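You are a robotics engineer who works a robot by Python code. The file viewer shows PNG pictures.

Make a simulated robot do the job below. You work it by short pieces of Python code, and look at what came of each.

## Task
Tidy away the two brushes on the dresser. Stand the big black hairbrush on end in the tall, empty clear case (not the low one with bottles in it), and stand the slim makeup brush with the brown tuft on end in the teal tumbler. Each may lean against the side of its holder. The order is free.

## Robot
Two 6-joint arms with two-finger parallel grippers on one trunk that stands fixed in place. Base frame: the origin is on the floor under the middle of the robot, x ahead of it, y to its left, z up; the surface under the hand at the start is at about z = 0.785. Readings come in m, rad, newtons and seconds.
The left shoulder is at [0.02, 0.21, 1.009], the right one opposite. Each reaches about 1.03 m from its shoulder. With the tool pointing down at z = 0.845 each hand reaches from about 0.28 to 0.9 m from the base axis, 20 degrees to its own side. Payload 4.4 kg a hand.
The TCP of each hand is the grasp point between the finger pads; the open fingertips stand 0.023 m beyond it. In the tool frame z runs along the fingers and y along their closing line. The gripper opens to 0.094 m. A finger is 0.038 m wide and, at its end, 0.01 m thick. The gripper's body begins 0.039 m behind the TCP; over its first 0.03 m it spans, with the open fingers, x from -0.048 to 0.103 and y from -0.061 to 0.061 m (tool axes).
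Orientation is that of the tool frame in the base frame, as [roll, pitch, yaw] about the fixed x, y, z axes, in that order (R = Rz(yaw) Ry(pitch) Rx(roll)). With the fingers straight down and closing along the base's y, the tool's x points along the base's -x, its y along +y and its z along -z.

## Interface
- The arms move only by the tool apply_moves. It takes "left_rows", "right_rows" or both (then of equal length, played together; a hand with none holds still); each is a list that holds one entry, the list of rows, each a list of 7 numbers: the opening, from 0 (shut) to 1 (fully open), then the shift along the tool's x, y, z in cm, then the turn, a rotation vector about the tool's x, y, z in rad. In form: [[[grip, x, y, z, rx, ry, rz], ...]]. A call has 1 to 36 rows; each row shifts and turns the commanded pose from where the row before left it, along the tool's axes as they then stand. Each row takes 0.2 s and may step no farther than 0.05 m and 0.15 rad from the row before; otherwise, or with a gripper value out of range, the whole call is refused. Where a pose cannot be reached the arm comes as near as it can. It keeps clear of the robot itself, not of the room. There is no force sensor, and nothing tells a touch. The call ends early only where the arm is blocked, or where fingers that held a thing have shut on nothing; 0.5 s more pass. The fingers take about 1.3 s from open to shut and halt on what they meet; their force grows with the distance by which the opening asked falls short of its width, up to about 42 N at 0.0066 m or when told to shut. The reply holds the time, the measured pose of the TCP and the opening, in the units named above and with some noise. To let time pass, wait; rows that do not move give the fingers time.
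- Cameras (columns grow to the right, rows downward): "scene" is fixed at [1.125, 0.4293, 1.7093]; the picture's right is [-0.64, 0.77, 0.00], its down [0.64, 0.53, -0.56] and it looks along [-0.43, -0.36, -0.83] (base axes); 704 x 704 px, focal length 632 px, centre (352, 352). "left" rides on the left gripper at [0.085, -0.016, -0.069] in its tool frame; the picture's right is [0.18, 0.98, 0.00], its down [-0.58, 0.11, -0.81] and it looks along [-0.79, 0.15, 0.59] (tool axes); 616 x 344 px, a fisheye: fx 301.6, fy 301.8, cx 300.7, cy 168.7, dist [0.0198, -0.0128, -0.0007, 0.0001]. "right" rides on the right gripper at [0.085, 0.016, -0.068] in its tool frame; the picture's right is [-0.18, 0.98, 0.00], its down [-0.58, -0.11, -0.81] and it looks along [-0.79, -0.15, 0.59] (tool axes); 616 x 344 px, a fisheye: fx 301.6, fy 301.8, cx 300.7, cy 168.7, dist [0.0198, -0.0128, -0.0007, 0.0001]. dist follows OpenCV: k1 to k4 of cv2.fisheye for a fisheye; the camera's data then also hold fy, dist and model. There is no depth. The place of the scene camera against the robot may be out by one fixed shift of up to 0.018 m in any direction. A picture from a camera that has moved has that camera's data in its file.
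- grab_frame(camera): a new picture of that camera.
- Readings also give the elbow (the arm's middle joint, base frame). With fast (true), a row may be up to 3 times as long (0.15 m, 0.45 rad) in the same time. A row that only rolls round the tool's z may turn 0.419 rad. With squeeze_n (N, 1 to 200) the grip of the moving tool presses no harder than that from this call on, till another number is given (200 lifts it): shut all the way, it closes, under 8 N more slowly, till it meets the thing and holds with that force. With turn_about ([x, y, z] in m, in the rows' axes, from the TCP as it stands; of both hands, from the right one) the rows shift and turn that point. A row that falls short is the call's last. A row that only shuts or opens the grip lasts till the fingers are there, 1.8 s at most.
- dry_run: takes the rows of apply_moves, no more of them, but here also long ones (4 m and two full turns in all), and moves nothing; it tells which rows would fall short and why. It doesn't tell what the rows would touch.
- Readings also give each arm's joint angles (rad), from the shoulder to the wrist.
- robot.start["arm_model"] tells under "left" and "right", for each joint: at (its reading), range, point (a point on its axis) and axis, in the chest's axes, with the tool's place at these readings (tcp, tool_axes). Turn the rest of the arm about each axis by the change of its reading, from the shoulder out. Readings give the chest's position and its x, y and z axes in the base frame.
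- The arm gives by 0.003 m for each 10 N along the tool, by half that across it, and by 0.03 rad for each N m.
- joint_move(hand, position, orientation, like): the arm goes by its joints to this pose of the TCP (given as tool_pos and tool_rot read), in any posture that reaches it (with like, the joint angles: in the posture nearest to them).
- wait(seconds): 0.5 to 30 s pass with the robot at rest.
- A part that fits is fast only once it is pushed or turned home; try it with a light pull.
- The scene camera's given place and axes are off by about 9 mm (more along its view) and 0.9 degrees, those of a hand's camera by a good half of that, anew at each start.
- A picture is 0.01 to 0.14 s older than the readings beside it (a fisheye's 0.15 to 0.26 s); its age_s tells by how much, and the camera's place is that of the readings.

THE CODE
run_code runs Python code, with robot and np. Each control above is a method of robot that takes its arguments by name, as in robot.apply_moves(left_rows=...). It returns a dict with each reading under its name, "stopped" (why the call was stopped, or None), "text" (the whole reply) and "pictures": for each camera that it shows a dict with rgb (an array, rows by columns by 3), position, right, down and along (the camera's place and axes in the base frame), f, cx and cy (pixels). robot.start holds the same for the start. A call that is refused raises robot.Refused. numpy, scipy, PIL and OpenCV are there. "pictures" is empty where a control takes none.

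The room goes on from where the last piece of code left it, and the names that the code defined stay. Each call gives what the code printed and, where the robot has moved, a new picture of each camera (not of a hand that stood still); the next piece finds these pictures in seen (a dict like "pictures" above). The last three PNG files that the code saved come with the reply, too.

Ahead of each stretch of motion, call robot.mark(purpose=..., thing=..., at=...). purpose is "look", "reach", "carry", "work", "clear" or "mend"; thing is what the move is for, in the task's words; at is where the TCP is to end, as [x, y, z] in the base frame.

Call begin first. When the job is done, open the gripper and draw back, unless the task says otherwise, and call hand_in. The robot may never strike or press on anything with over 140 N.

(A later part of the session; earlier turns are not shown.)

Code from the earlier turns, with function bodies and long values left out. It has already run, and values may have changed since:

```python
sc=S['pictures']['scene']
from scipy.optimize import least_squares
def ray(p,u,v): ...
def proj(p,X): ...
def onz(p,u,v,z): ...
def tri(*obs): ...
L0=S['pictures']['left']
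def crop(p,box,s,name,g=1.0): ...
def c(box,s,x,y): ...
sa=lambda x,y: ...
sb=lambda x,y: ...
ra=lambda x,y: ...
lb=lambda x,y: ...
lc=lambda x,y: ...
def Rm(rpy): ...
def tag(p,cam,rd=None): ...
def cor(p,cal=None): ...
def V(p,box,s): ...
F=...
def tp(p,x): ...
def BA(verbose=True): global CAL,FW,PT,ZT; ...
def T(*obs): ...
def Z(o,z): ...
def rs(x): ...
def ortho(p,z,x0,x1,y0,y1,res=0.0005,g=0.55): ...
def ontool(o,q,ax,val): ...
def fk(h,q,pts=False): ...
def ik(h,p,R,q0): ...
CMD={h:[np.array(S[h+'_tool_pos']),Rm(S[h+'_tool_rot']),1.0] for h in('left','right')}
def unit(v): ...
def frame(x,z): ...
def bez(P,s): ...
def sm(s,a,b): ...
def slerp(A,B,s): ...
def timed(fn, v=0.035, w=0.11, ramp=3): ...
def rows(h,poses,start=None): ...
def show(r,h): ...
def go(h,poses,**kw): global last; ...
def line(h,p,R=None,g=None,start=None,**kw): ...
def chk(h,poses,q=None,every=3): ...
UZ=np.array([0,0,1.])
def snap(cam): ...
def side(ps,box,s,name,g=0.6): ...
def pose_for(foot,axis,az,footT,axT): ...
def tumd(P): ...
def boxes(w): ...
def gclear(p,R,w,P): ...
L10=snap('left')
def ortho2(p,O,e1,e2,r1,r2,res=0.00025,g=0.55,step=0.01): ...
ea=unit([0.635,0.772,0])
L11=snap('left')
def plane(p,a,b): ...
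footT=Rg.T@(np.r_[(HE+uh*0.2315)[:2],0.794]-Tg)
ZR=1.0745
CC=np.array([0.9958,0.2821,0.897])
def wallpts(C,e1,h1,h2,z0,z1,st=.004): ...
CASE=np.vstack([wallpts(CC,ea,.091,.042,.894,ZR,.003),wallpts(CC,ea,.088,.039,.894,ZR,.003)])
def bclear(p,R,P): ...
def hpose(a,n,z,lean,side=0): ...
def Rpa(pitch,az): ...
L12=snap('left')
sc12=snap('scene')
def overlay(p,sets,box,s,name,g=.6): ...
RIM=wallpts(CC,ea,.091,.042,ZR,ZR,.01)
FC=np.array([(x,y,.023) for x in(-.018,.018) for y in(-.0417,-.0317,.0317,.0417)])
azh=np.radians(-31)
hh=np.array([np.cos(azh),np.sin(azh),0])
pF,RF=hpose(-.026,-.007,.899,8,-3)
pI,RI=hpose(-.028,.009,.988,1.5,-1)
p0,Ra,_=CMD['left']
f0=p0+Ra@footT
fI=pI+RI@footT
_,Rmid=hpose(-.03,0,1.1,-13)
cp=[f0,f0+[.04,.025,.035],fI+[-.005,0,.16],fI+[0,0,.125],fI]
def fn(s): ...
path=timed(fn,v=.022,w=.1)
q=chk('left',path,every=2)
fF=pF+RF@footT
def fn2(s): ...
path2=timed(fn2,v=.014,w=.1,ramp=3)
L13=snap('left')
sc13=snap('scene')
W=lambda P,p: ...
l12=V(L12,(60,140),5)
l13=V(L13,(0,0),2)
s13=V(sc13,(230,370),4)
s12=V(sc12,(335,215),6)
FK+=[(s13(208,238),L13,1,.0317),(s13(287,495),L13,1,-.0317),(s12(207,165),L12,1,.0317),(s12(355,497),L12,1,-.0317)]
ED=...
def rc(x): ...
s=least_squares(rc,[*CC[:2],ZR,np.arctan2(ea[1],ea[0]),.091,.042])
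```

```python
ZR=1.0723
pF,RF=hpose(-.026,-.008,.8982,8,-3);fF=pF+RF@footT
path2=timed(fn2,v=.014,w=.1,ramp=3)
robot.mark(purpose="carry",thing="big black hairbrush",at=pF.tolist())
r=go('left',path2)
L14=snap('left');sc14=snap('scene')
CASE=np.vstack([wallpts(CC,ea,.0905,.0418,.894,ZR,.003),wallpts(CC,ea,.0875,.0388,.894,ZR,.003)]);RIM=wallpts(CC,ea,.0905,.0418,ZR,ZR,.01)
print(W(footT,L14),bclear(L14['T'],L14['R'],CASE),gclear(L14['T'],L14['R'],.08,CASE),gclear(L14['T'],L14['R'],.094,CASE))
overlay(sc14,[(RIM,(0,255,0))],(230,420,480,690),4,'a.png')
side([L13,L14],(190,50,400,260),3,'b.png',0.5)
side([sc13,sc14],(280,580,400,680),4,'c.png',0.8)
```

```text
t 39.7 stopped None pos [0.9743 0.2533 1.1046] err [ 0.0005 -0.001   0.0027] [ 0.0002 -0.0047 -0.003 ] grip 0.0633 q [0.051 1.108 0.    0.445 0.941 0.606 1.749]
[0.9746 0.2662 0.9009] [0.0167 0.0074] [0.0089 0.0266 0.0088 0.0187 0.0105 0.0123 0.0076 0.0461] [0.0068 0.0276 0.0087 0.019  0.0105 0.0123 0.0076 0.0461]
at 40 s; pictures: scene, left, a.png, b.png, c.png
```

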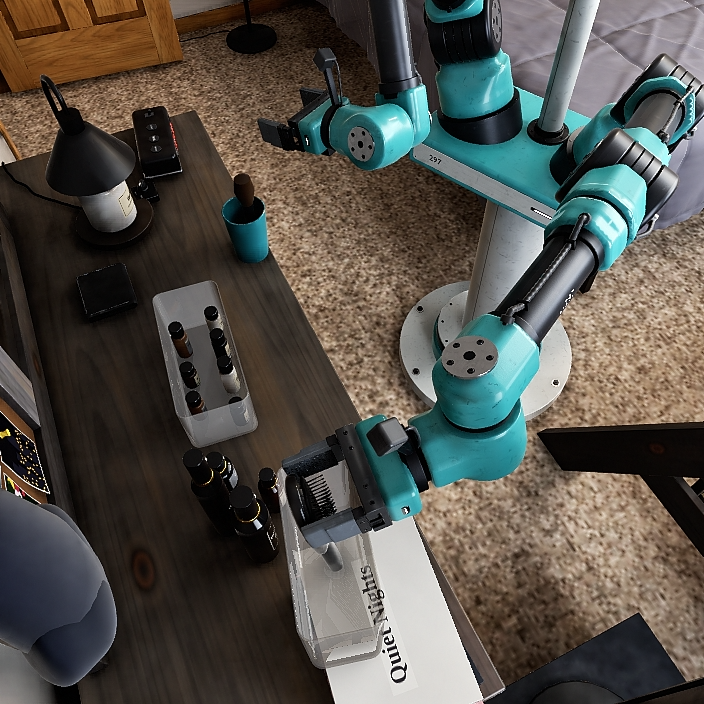

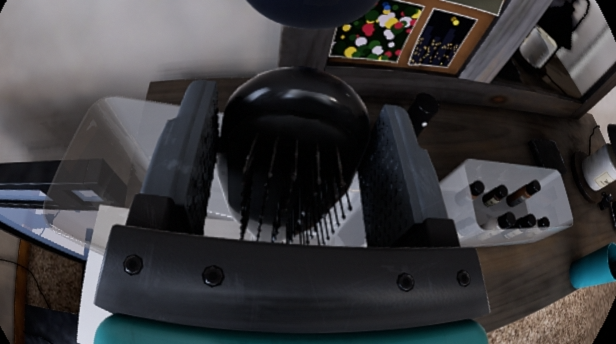

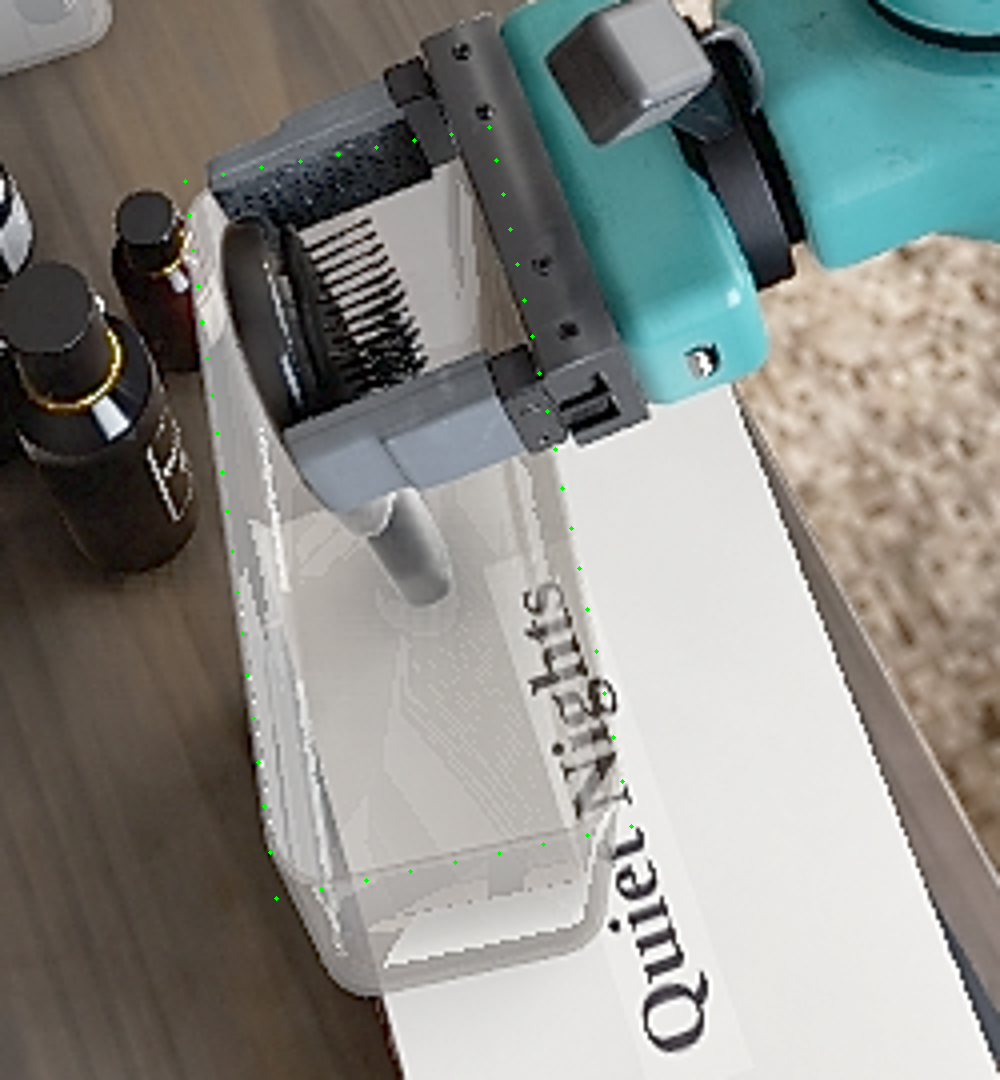

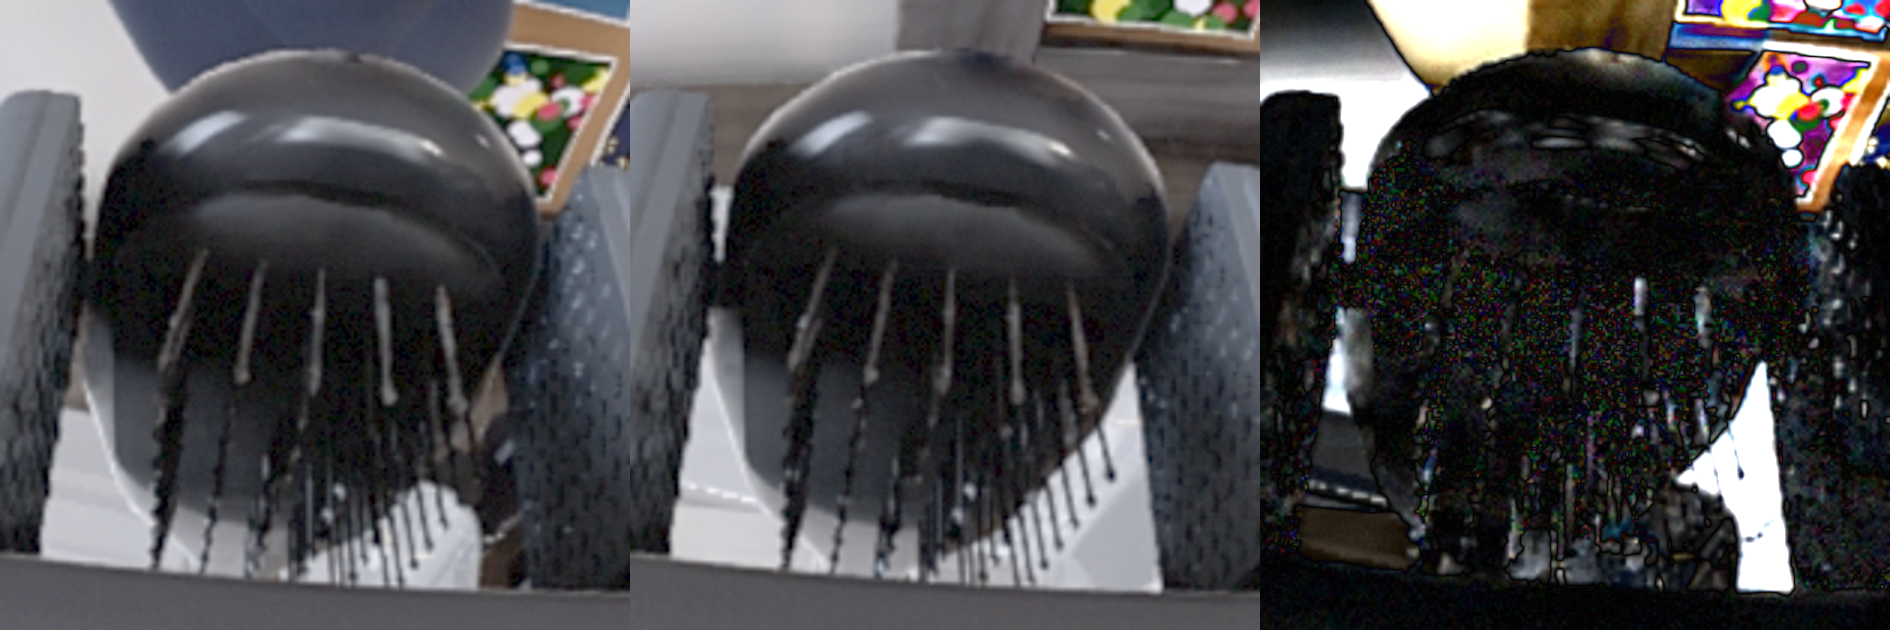

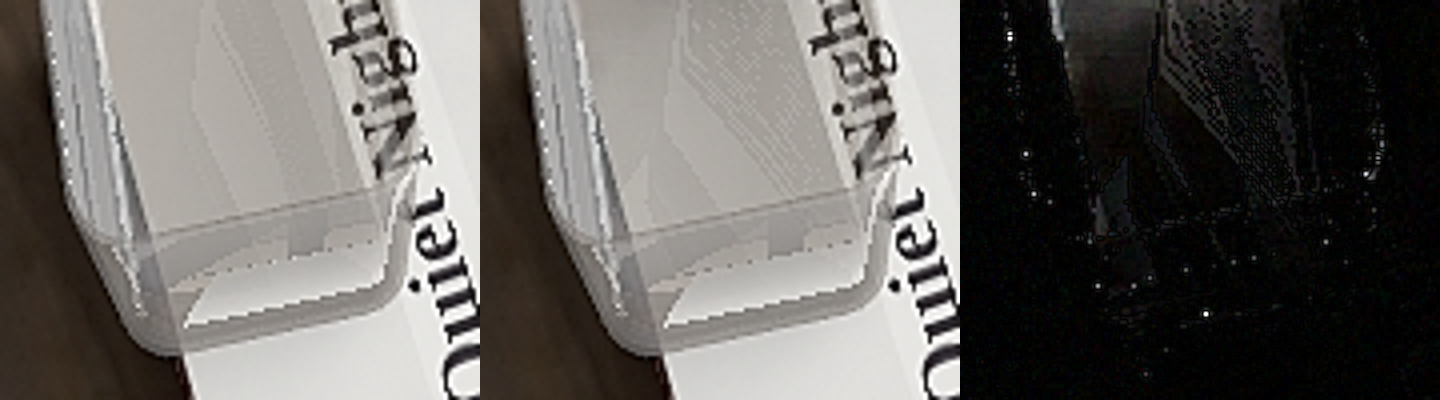

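```python
pG=pF+[0,0,0.004]
robot.mark(purpose="clear",thing="big black hairbrush",at=pG.tolist())
r=go('left',[(pF+[0,0,.003],RF,.064/.094),(pG,RF,.069/.094),(pG,RF,.075/.094),(pG,RF,.082/.094)])
L15=snap('left');sc15=snap('scene')
overlay(sc15,[(RIM,(0,255,0))],(230,420,480,690),4,'a.png')
side([L14,L15],(160,30,430,260),2,'b.png',0.5)
```

```text
t 40.7 stopped None pos [0.9746 0.2542 1.1052] err [ 0.0008 -0.0001 -0.0007] [ 0.0025 -0.0028 -0.0031] grip 0.0822 q [0.051 1.11  0.    0.44  0.927 0.609 1.759]
at 41 s; pictures: scene, left, a.png, b.png
```

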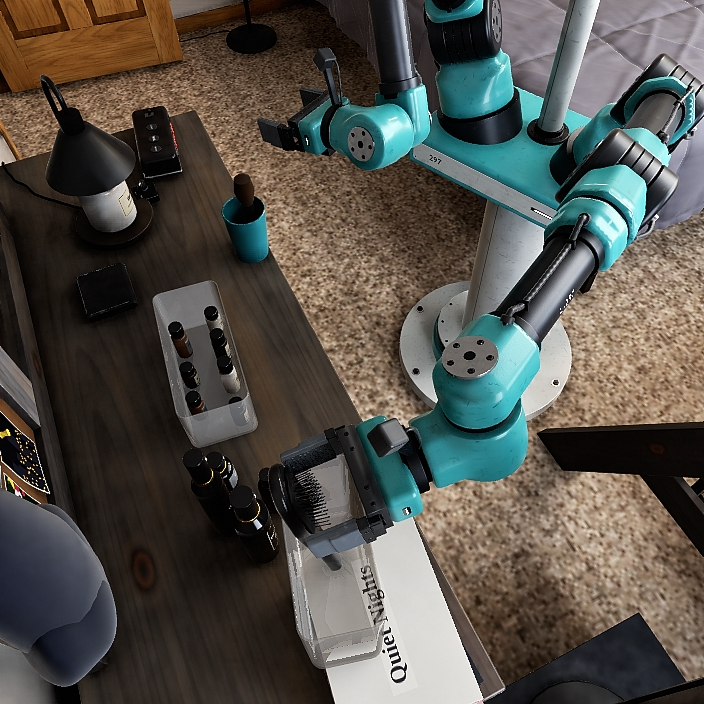

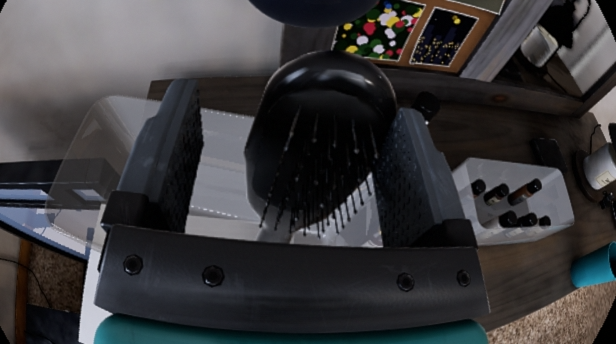

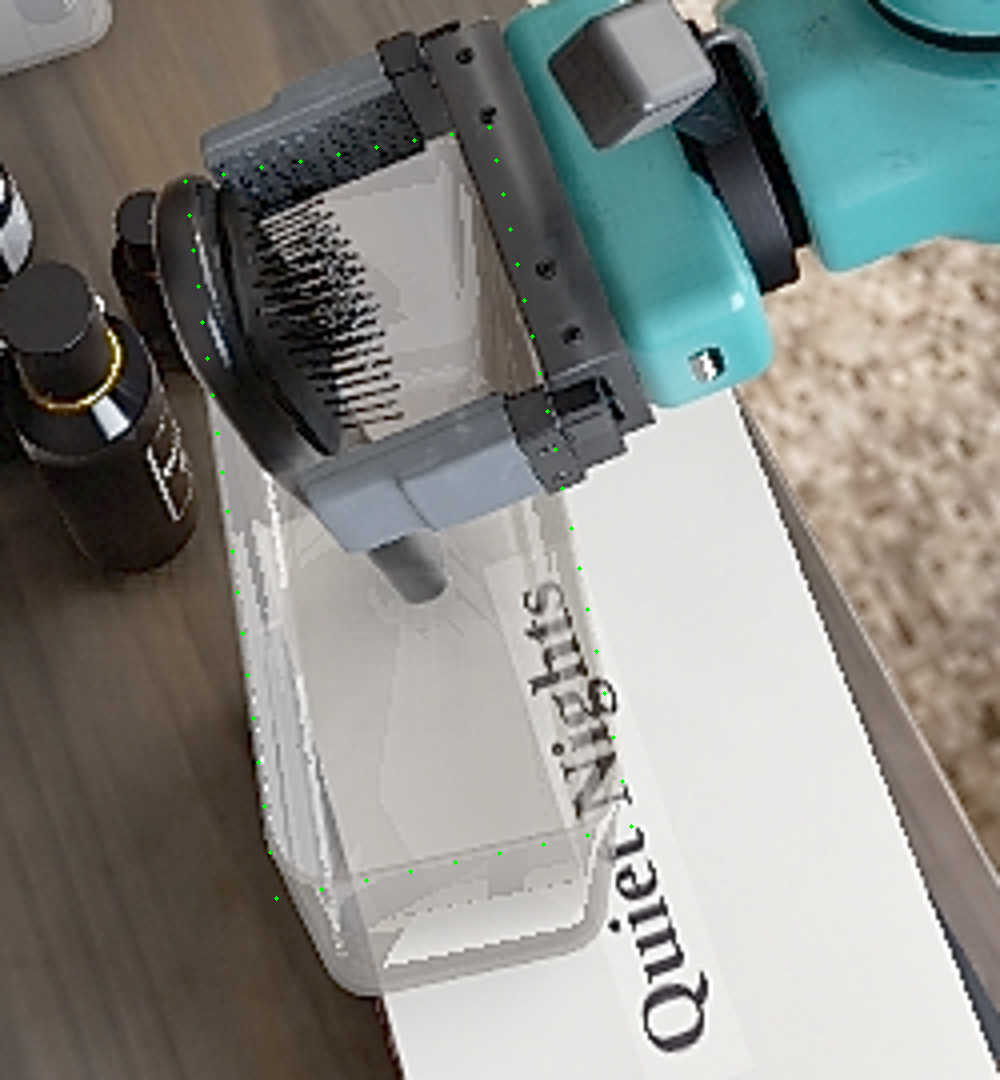

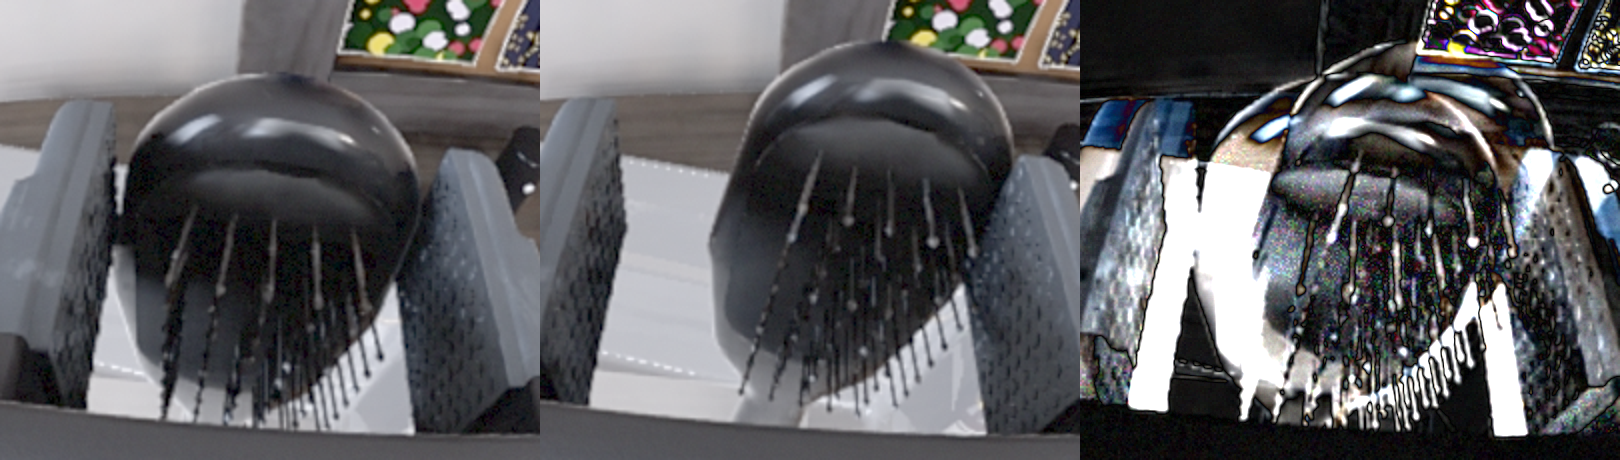

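```python
pH=pG+[-0.19,0.05,0.06]
path=timed(lambda s:(bez([pG,pG-hh*.07+UZ*.022-ea*.004,pH],s),RF,.872+.128*sm(s,0,.02)),v=.03,ramp=4)
chk('left',path);print([gclear(p,R,.094,CASE).min().round(4) for p,R,g in path])
robot.mark(purpose="clear",thing="big black hairbrush",at=pH.tolist())
r=go('left',path)
L16=snap('left');sc16=snap('scene')
side([sc,sc16],(240,380,420,690),3,'a.png',0.7)
crop(L16,(150,60,400,260),4,'b.png',0.7)
side([sc,sc16],(0,60,300,600),2,'c.png',0.7)
```

```text
0 [0.9706 0.2559 1.107 ] [0.05 1.09 0.48 0.95 0.6  1.74] dq 0.04 err 0.0000
3 [0.9217 0.2755 1.1233] [0.09 0.9  0.8  1.14 0.56 1.5 ] dq 0.13 err 0.0000
6 [0.8396 0.2955 1.149 ] [0.13 0.68 1.14 1.34 0.57 1.25] dq 0.10 err 0.0000
9 [0.7873 0.3038 1.1648] [0.16 0.56 1.32 1.43 0.58 1.15] dq 0.03 err 0.0000
10 [0.7838 0.3043 1.1659] [0.16 0.55 1.33 1.43 0.58 1.14] dq 0.01 err 0.0000
[np.float64(0.0093), np.float64(0.0125), np.float64(0.0182), np.float64(0.0264), np.float64(0.0395), np.float64(0.0629), np.float64(0.09), np.float64(0.1148), np.float64(0.1315), np.float64(0.1409), np.float64(0.144)]
t 43.2 stopped None pos [0.7834 0.3028 1.1655] err [-0.0004 -0.0015 -0.0004] [ 0.0018 -0.0036  0.0009] grip 0.094 q [0.159 0.55  0.    1.332 1.436 0.581 1.131]
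at 43 s; pictures: scene, left, a.png, b.png, c.png
```

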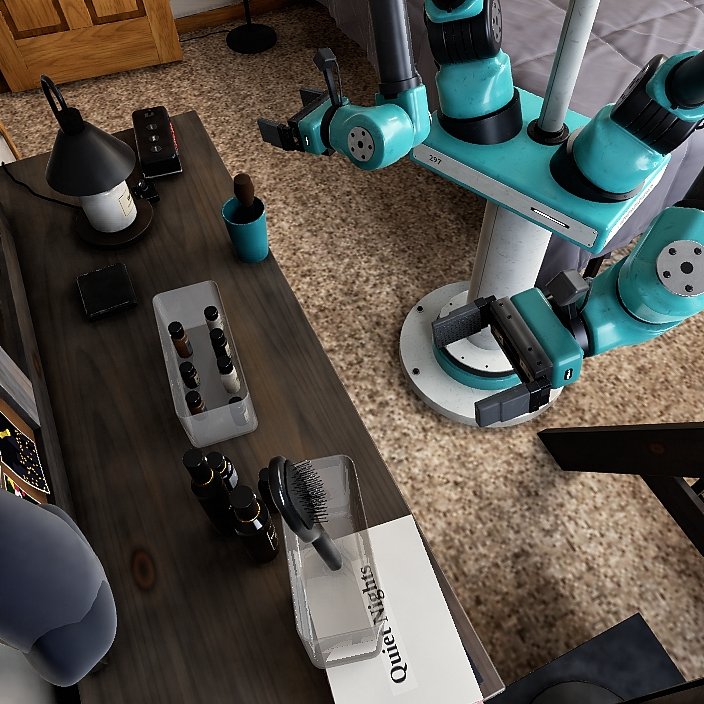

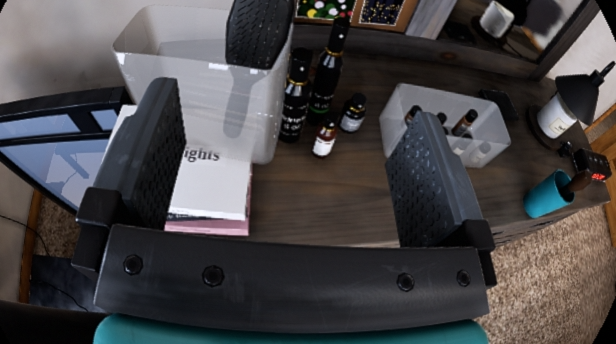

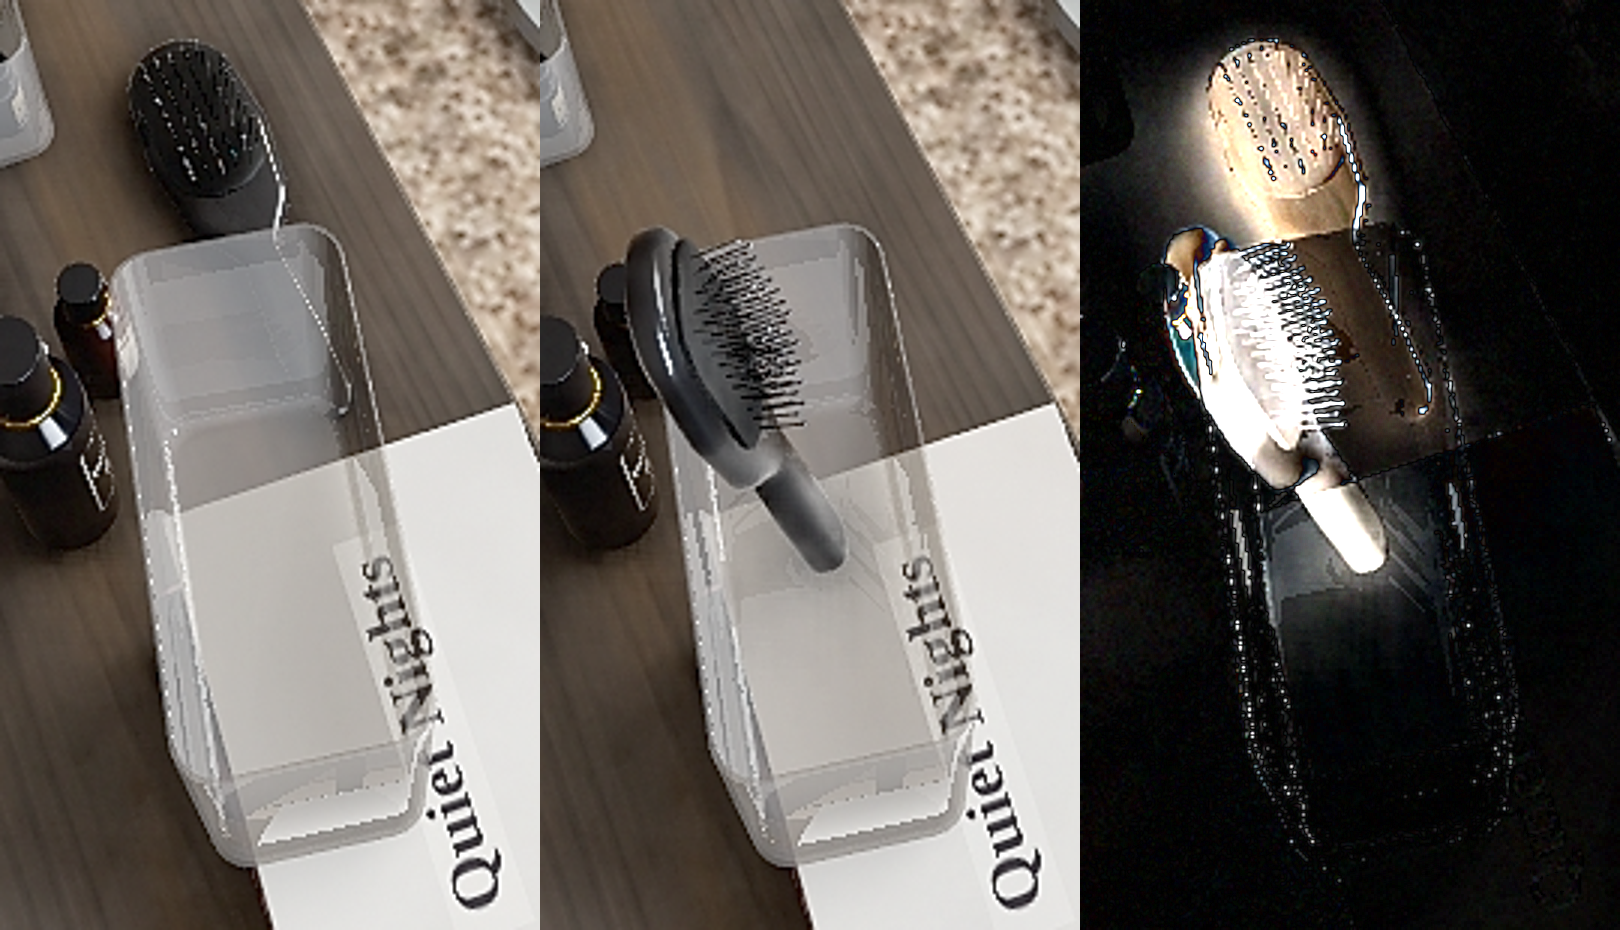

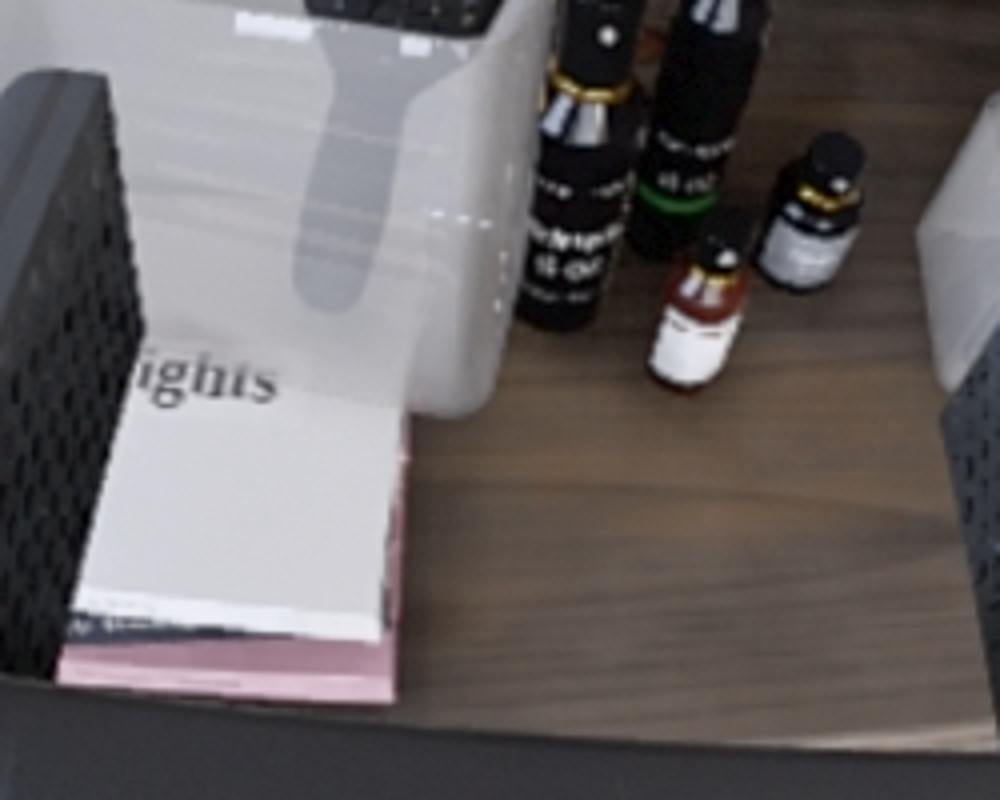

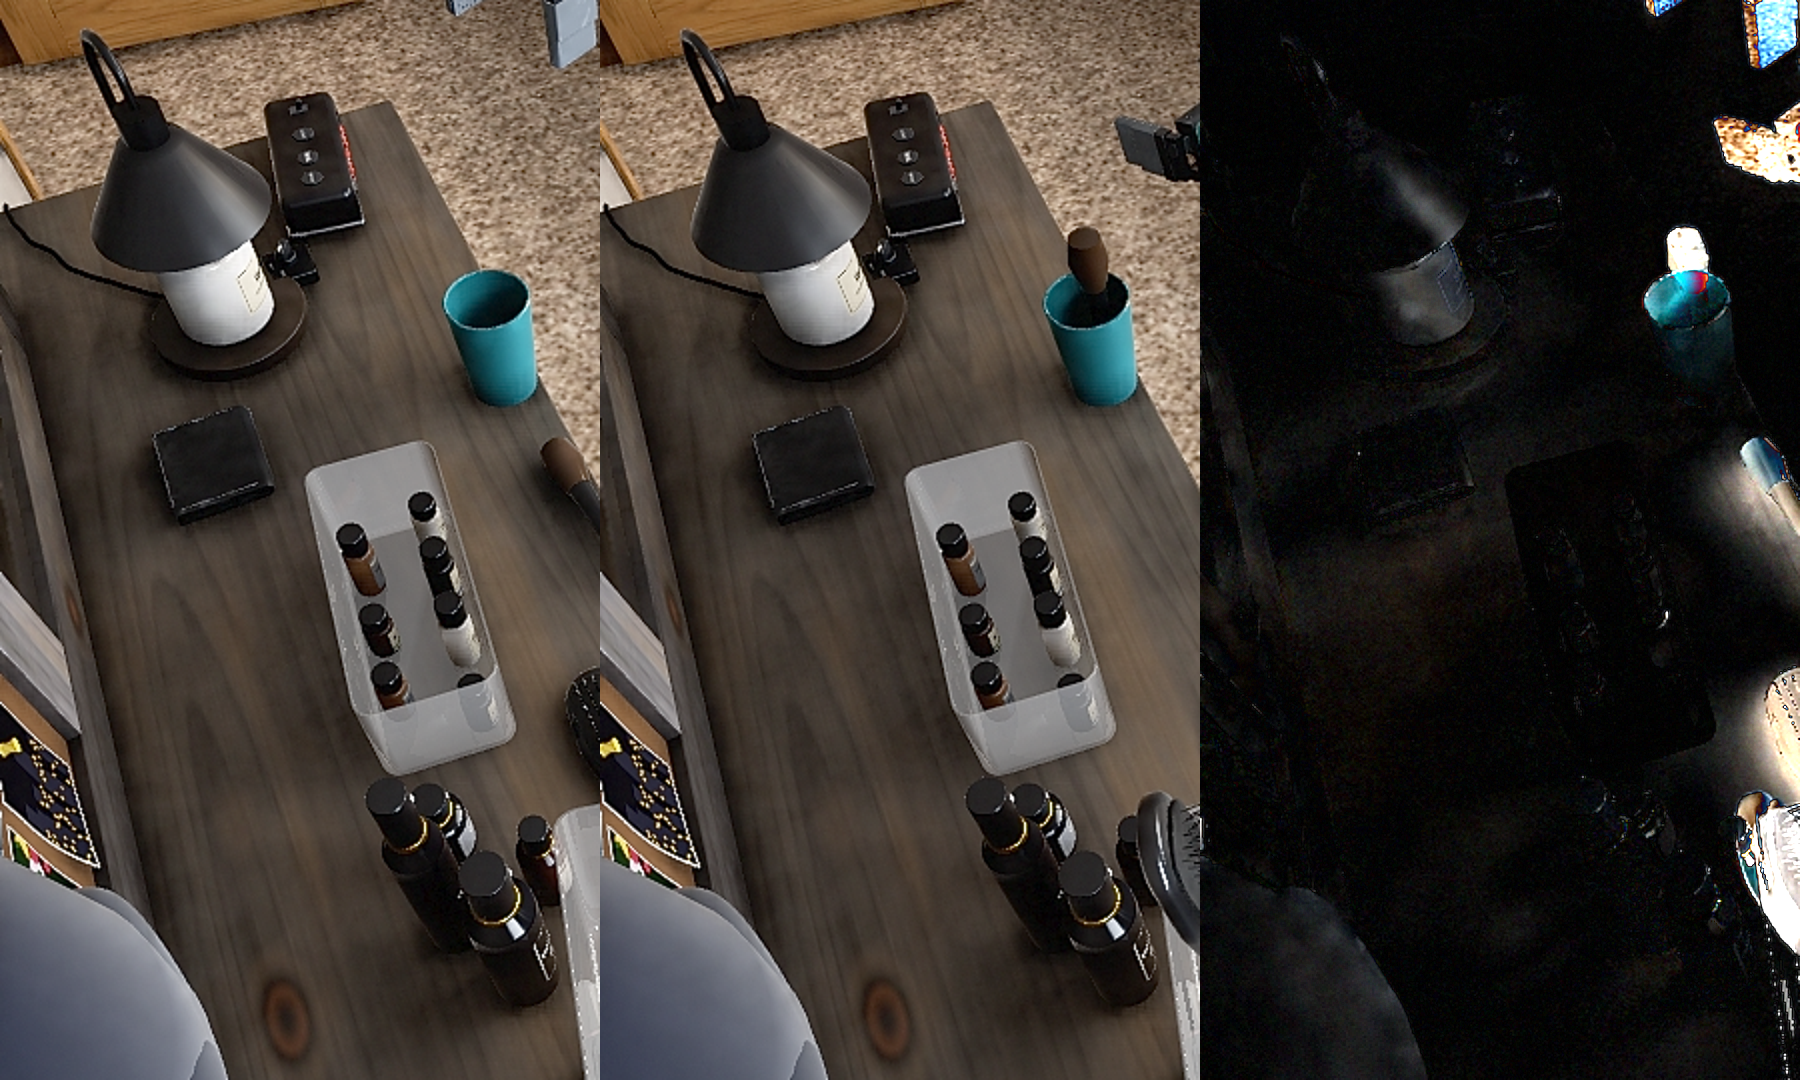

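```python
robot.wait(seconds=3)
sc17=snap('scene')
side([sc16,sc17],(200,160,420,690),2,'a.png',0.7)
foot,e=T(V(L16,(150,60),4)(327,308),V(sc16,(240,380),3)(826-540,560));print(foot,e)
top,e=T((L15,328,64),V(sc15,(230,420),4)(190,285));print(top,e)
print('lean',np.degrees(np.arccos(unit(top-foot)[2])))
```

```text
[0.9773 0.2672 0.8883] [0.0004, 0.0004]
[1.0016 0.2255 1.1203] [0.0008, 0.0008]
lean 11.748259143426893
at 46 s; pictures: scene, a.png
```

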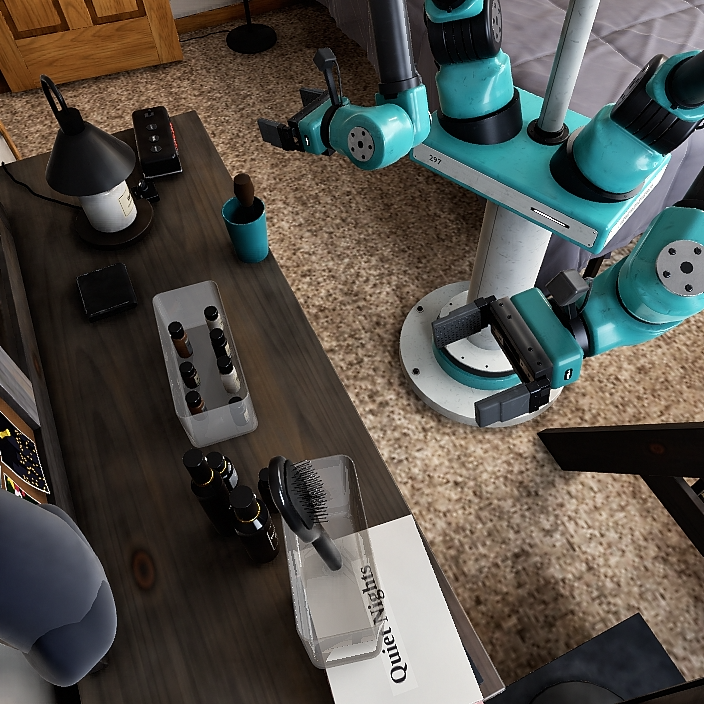

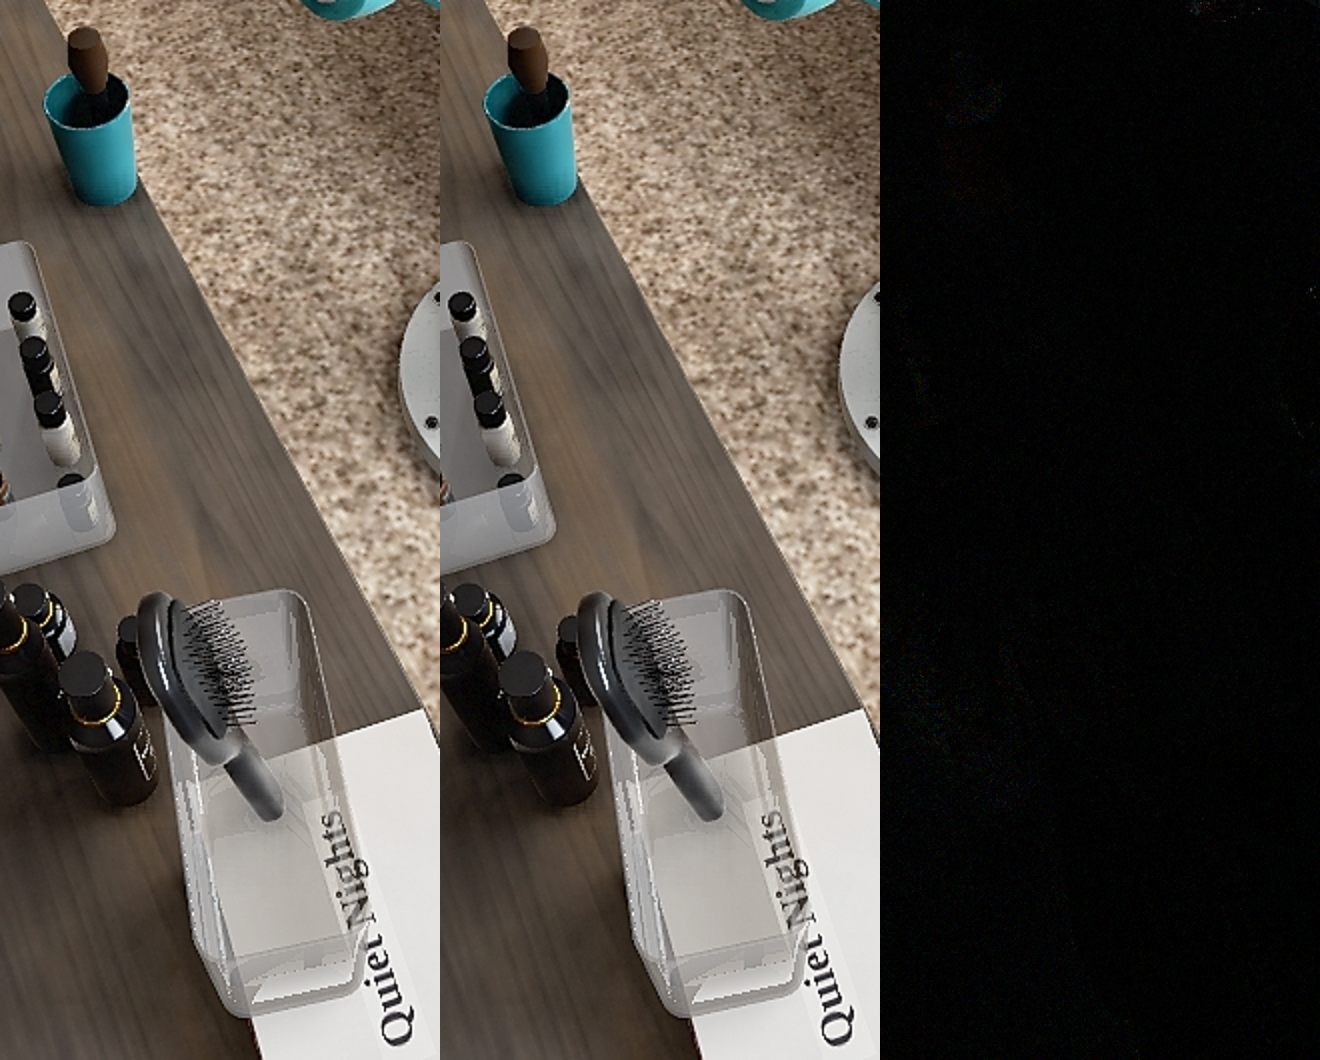

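Request:
hand_in()

```text
Handed in.
```

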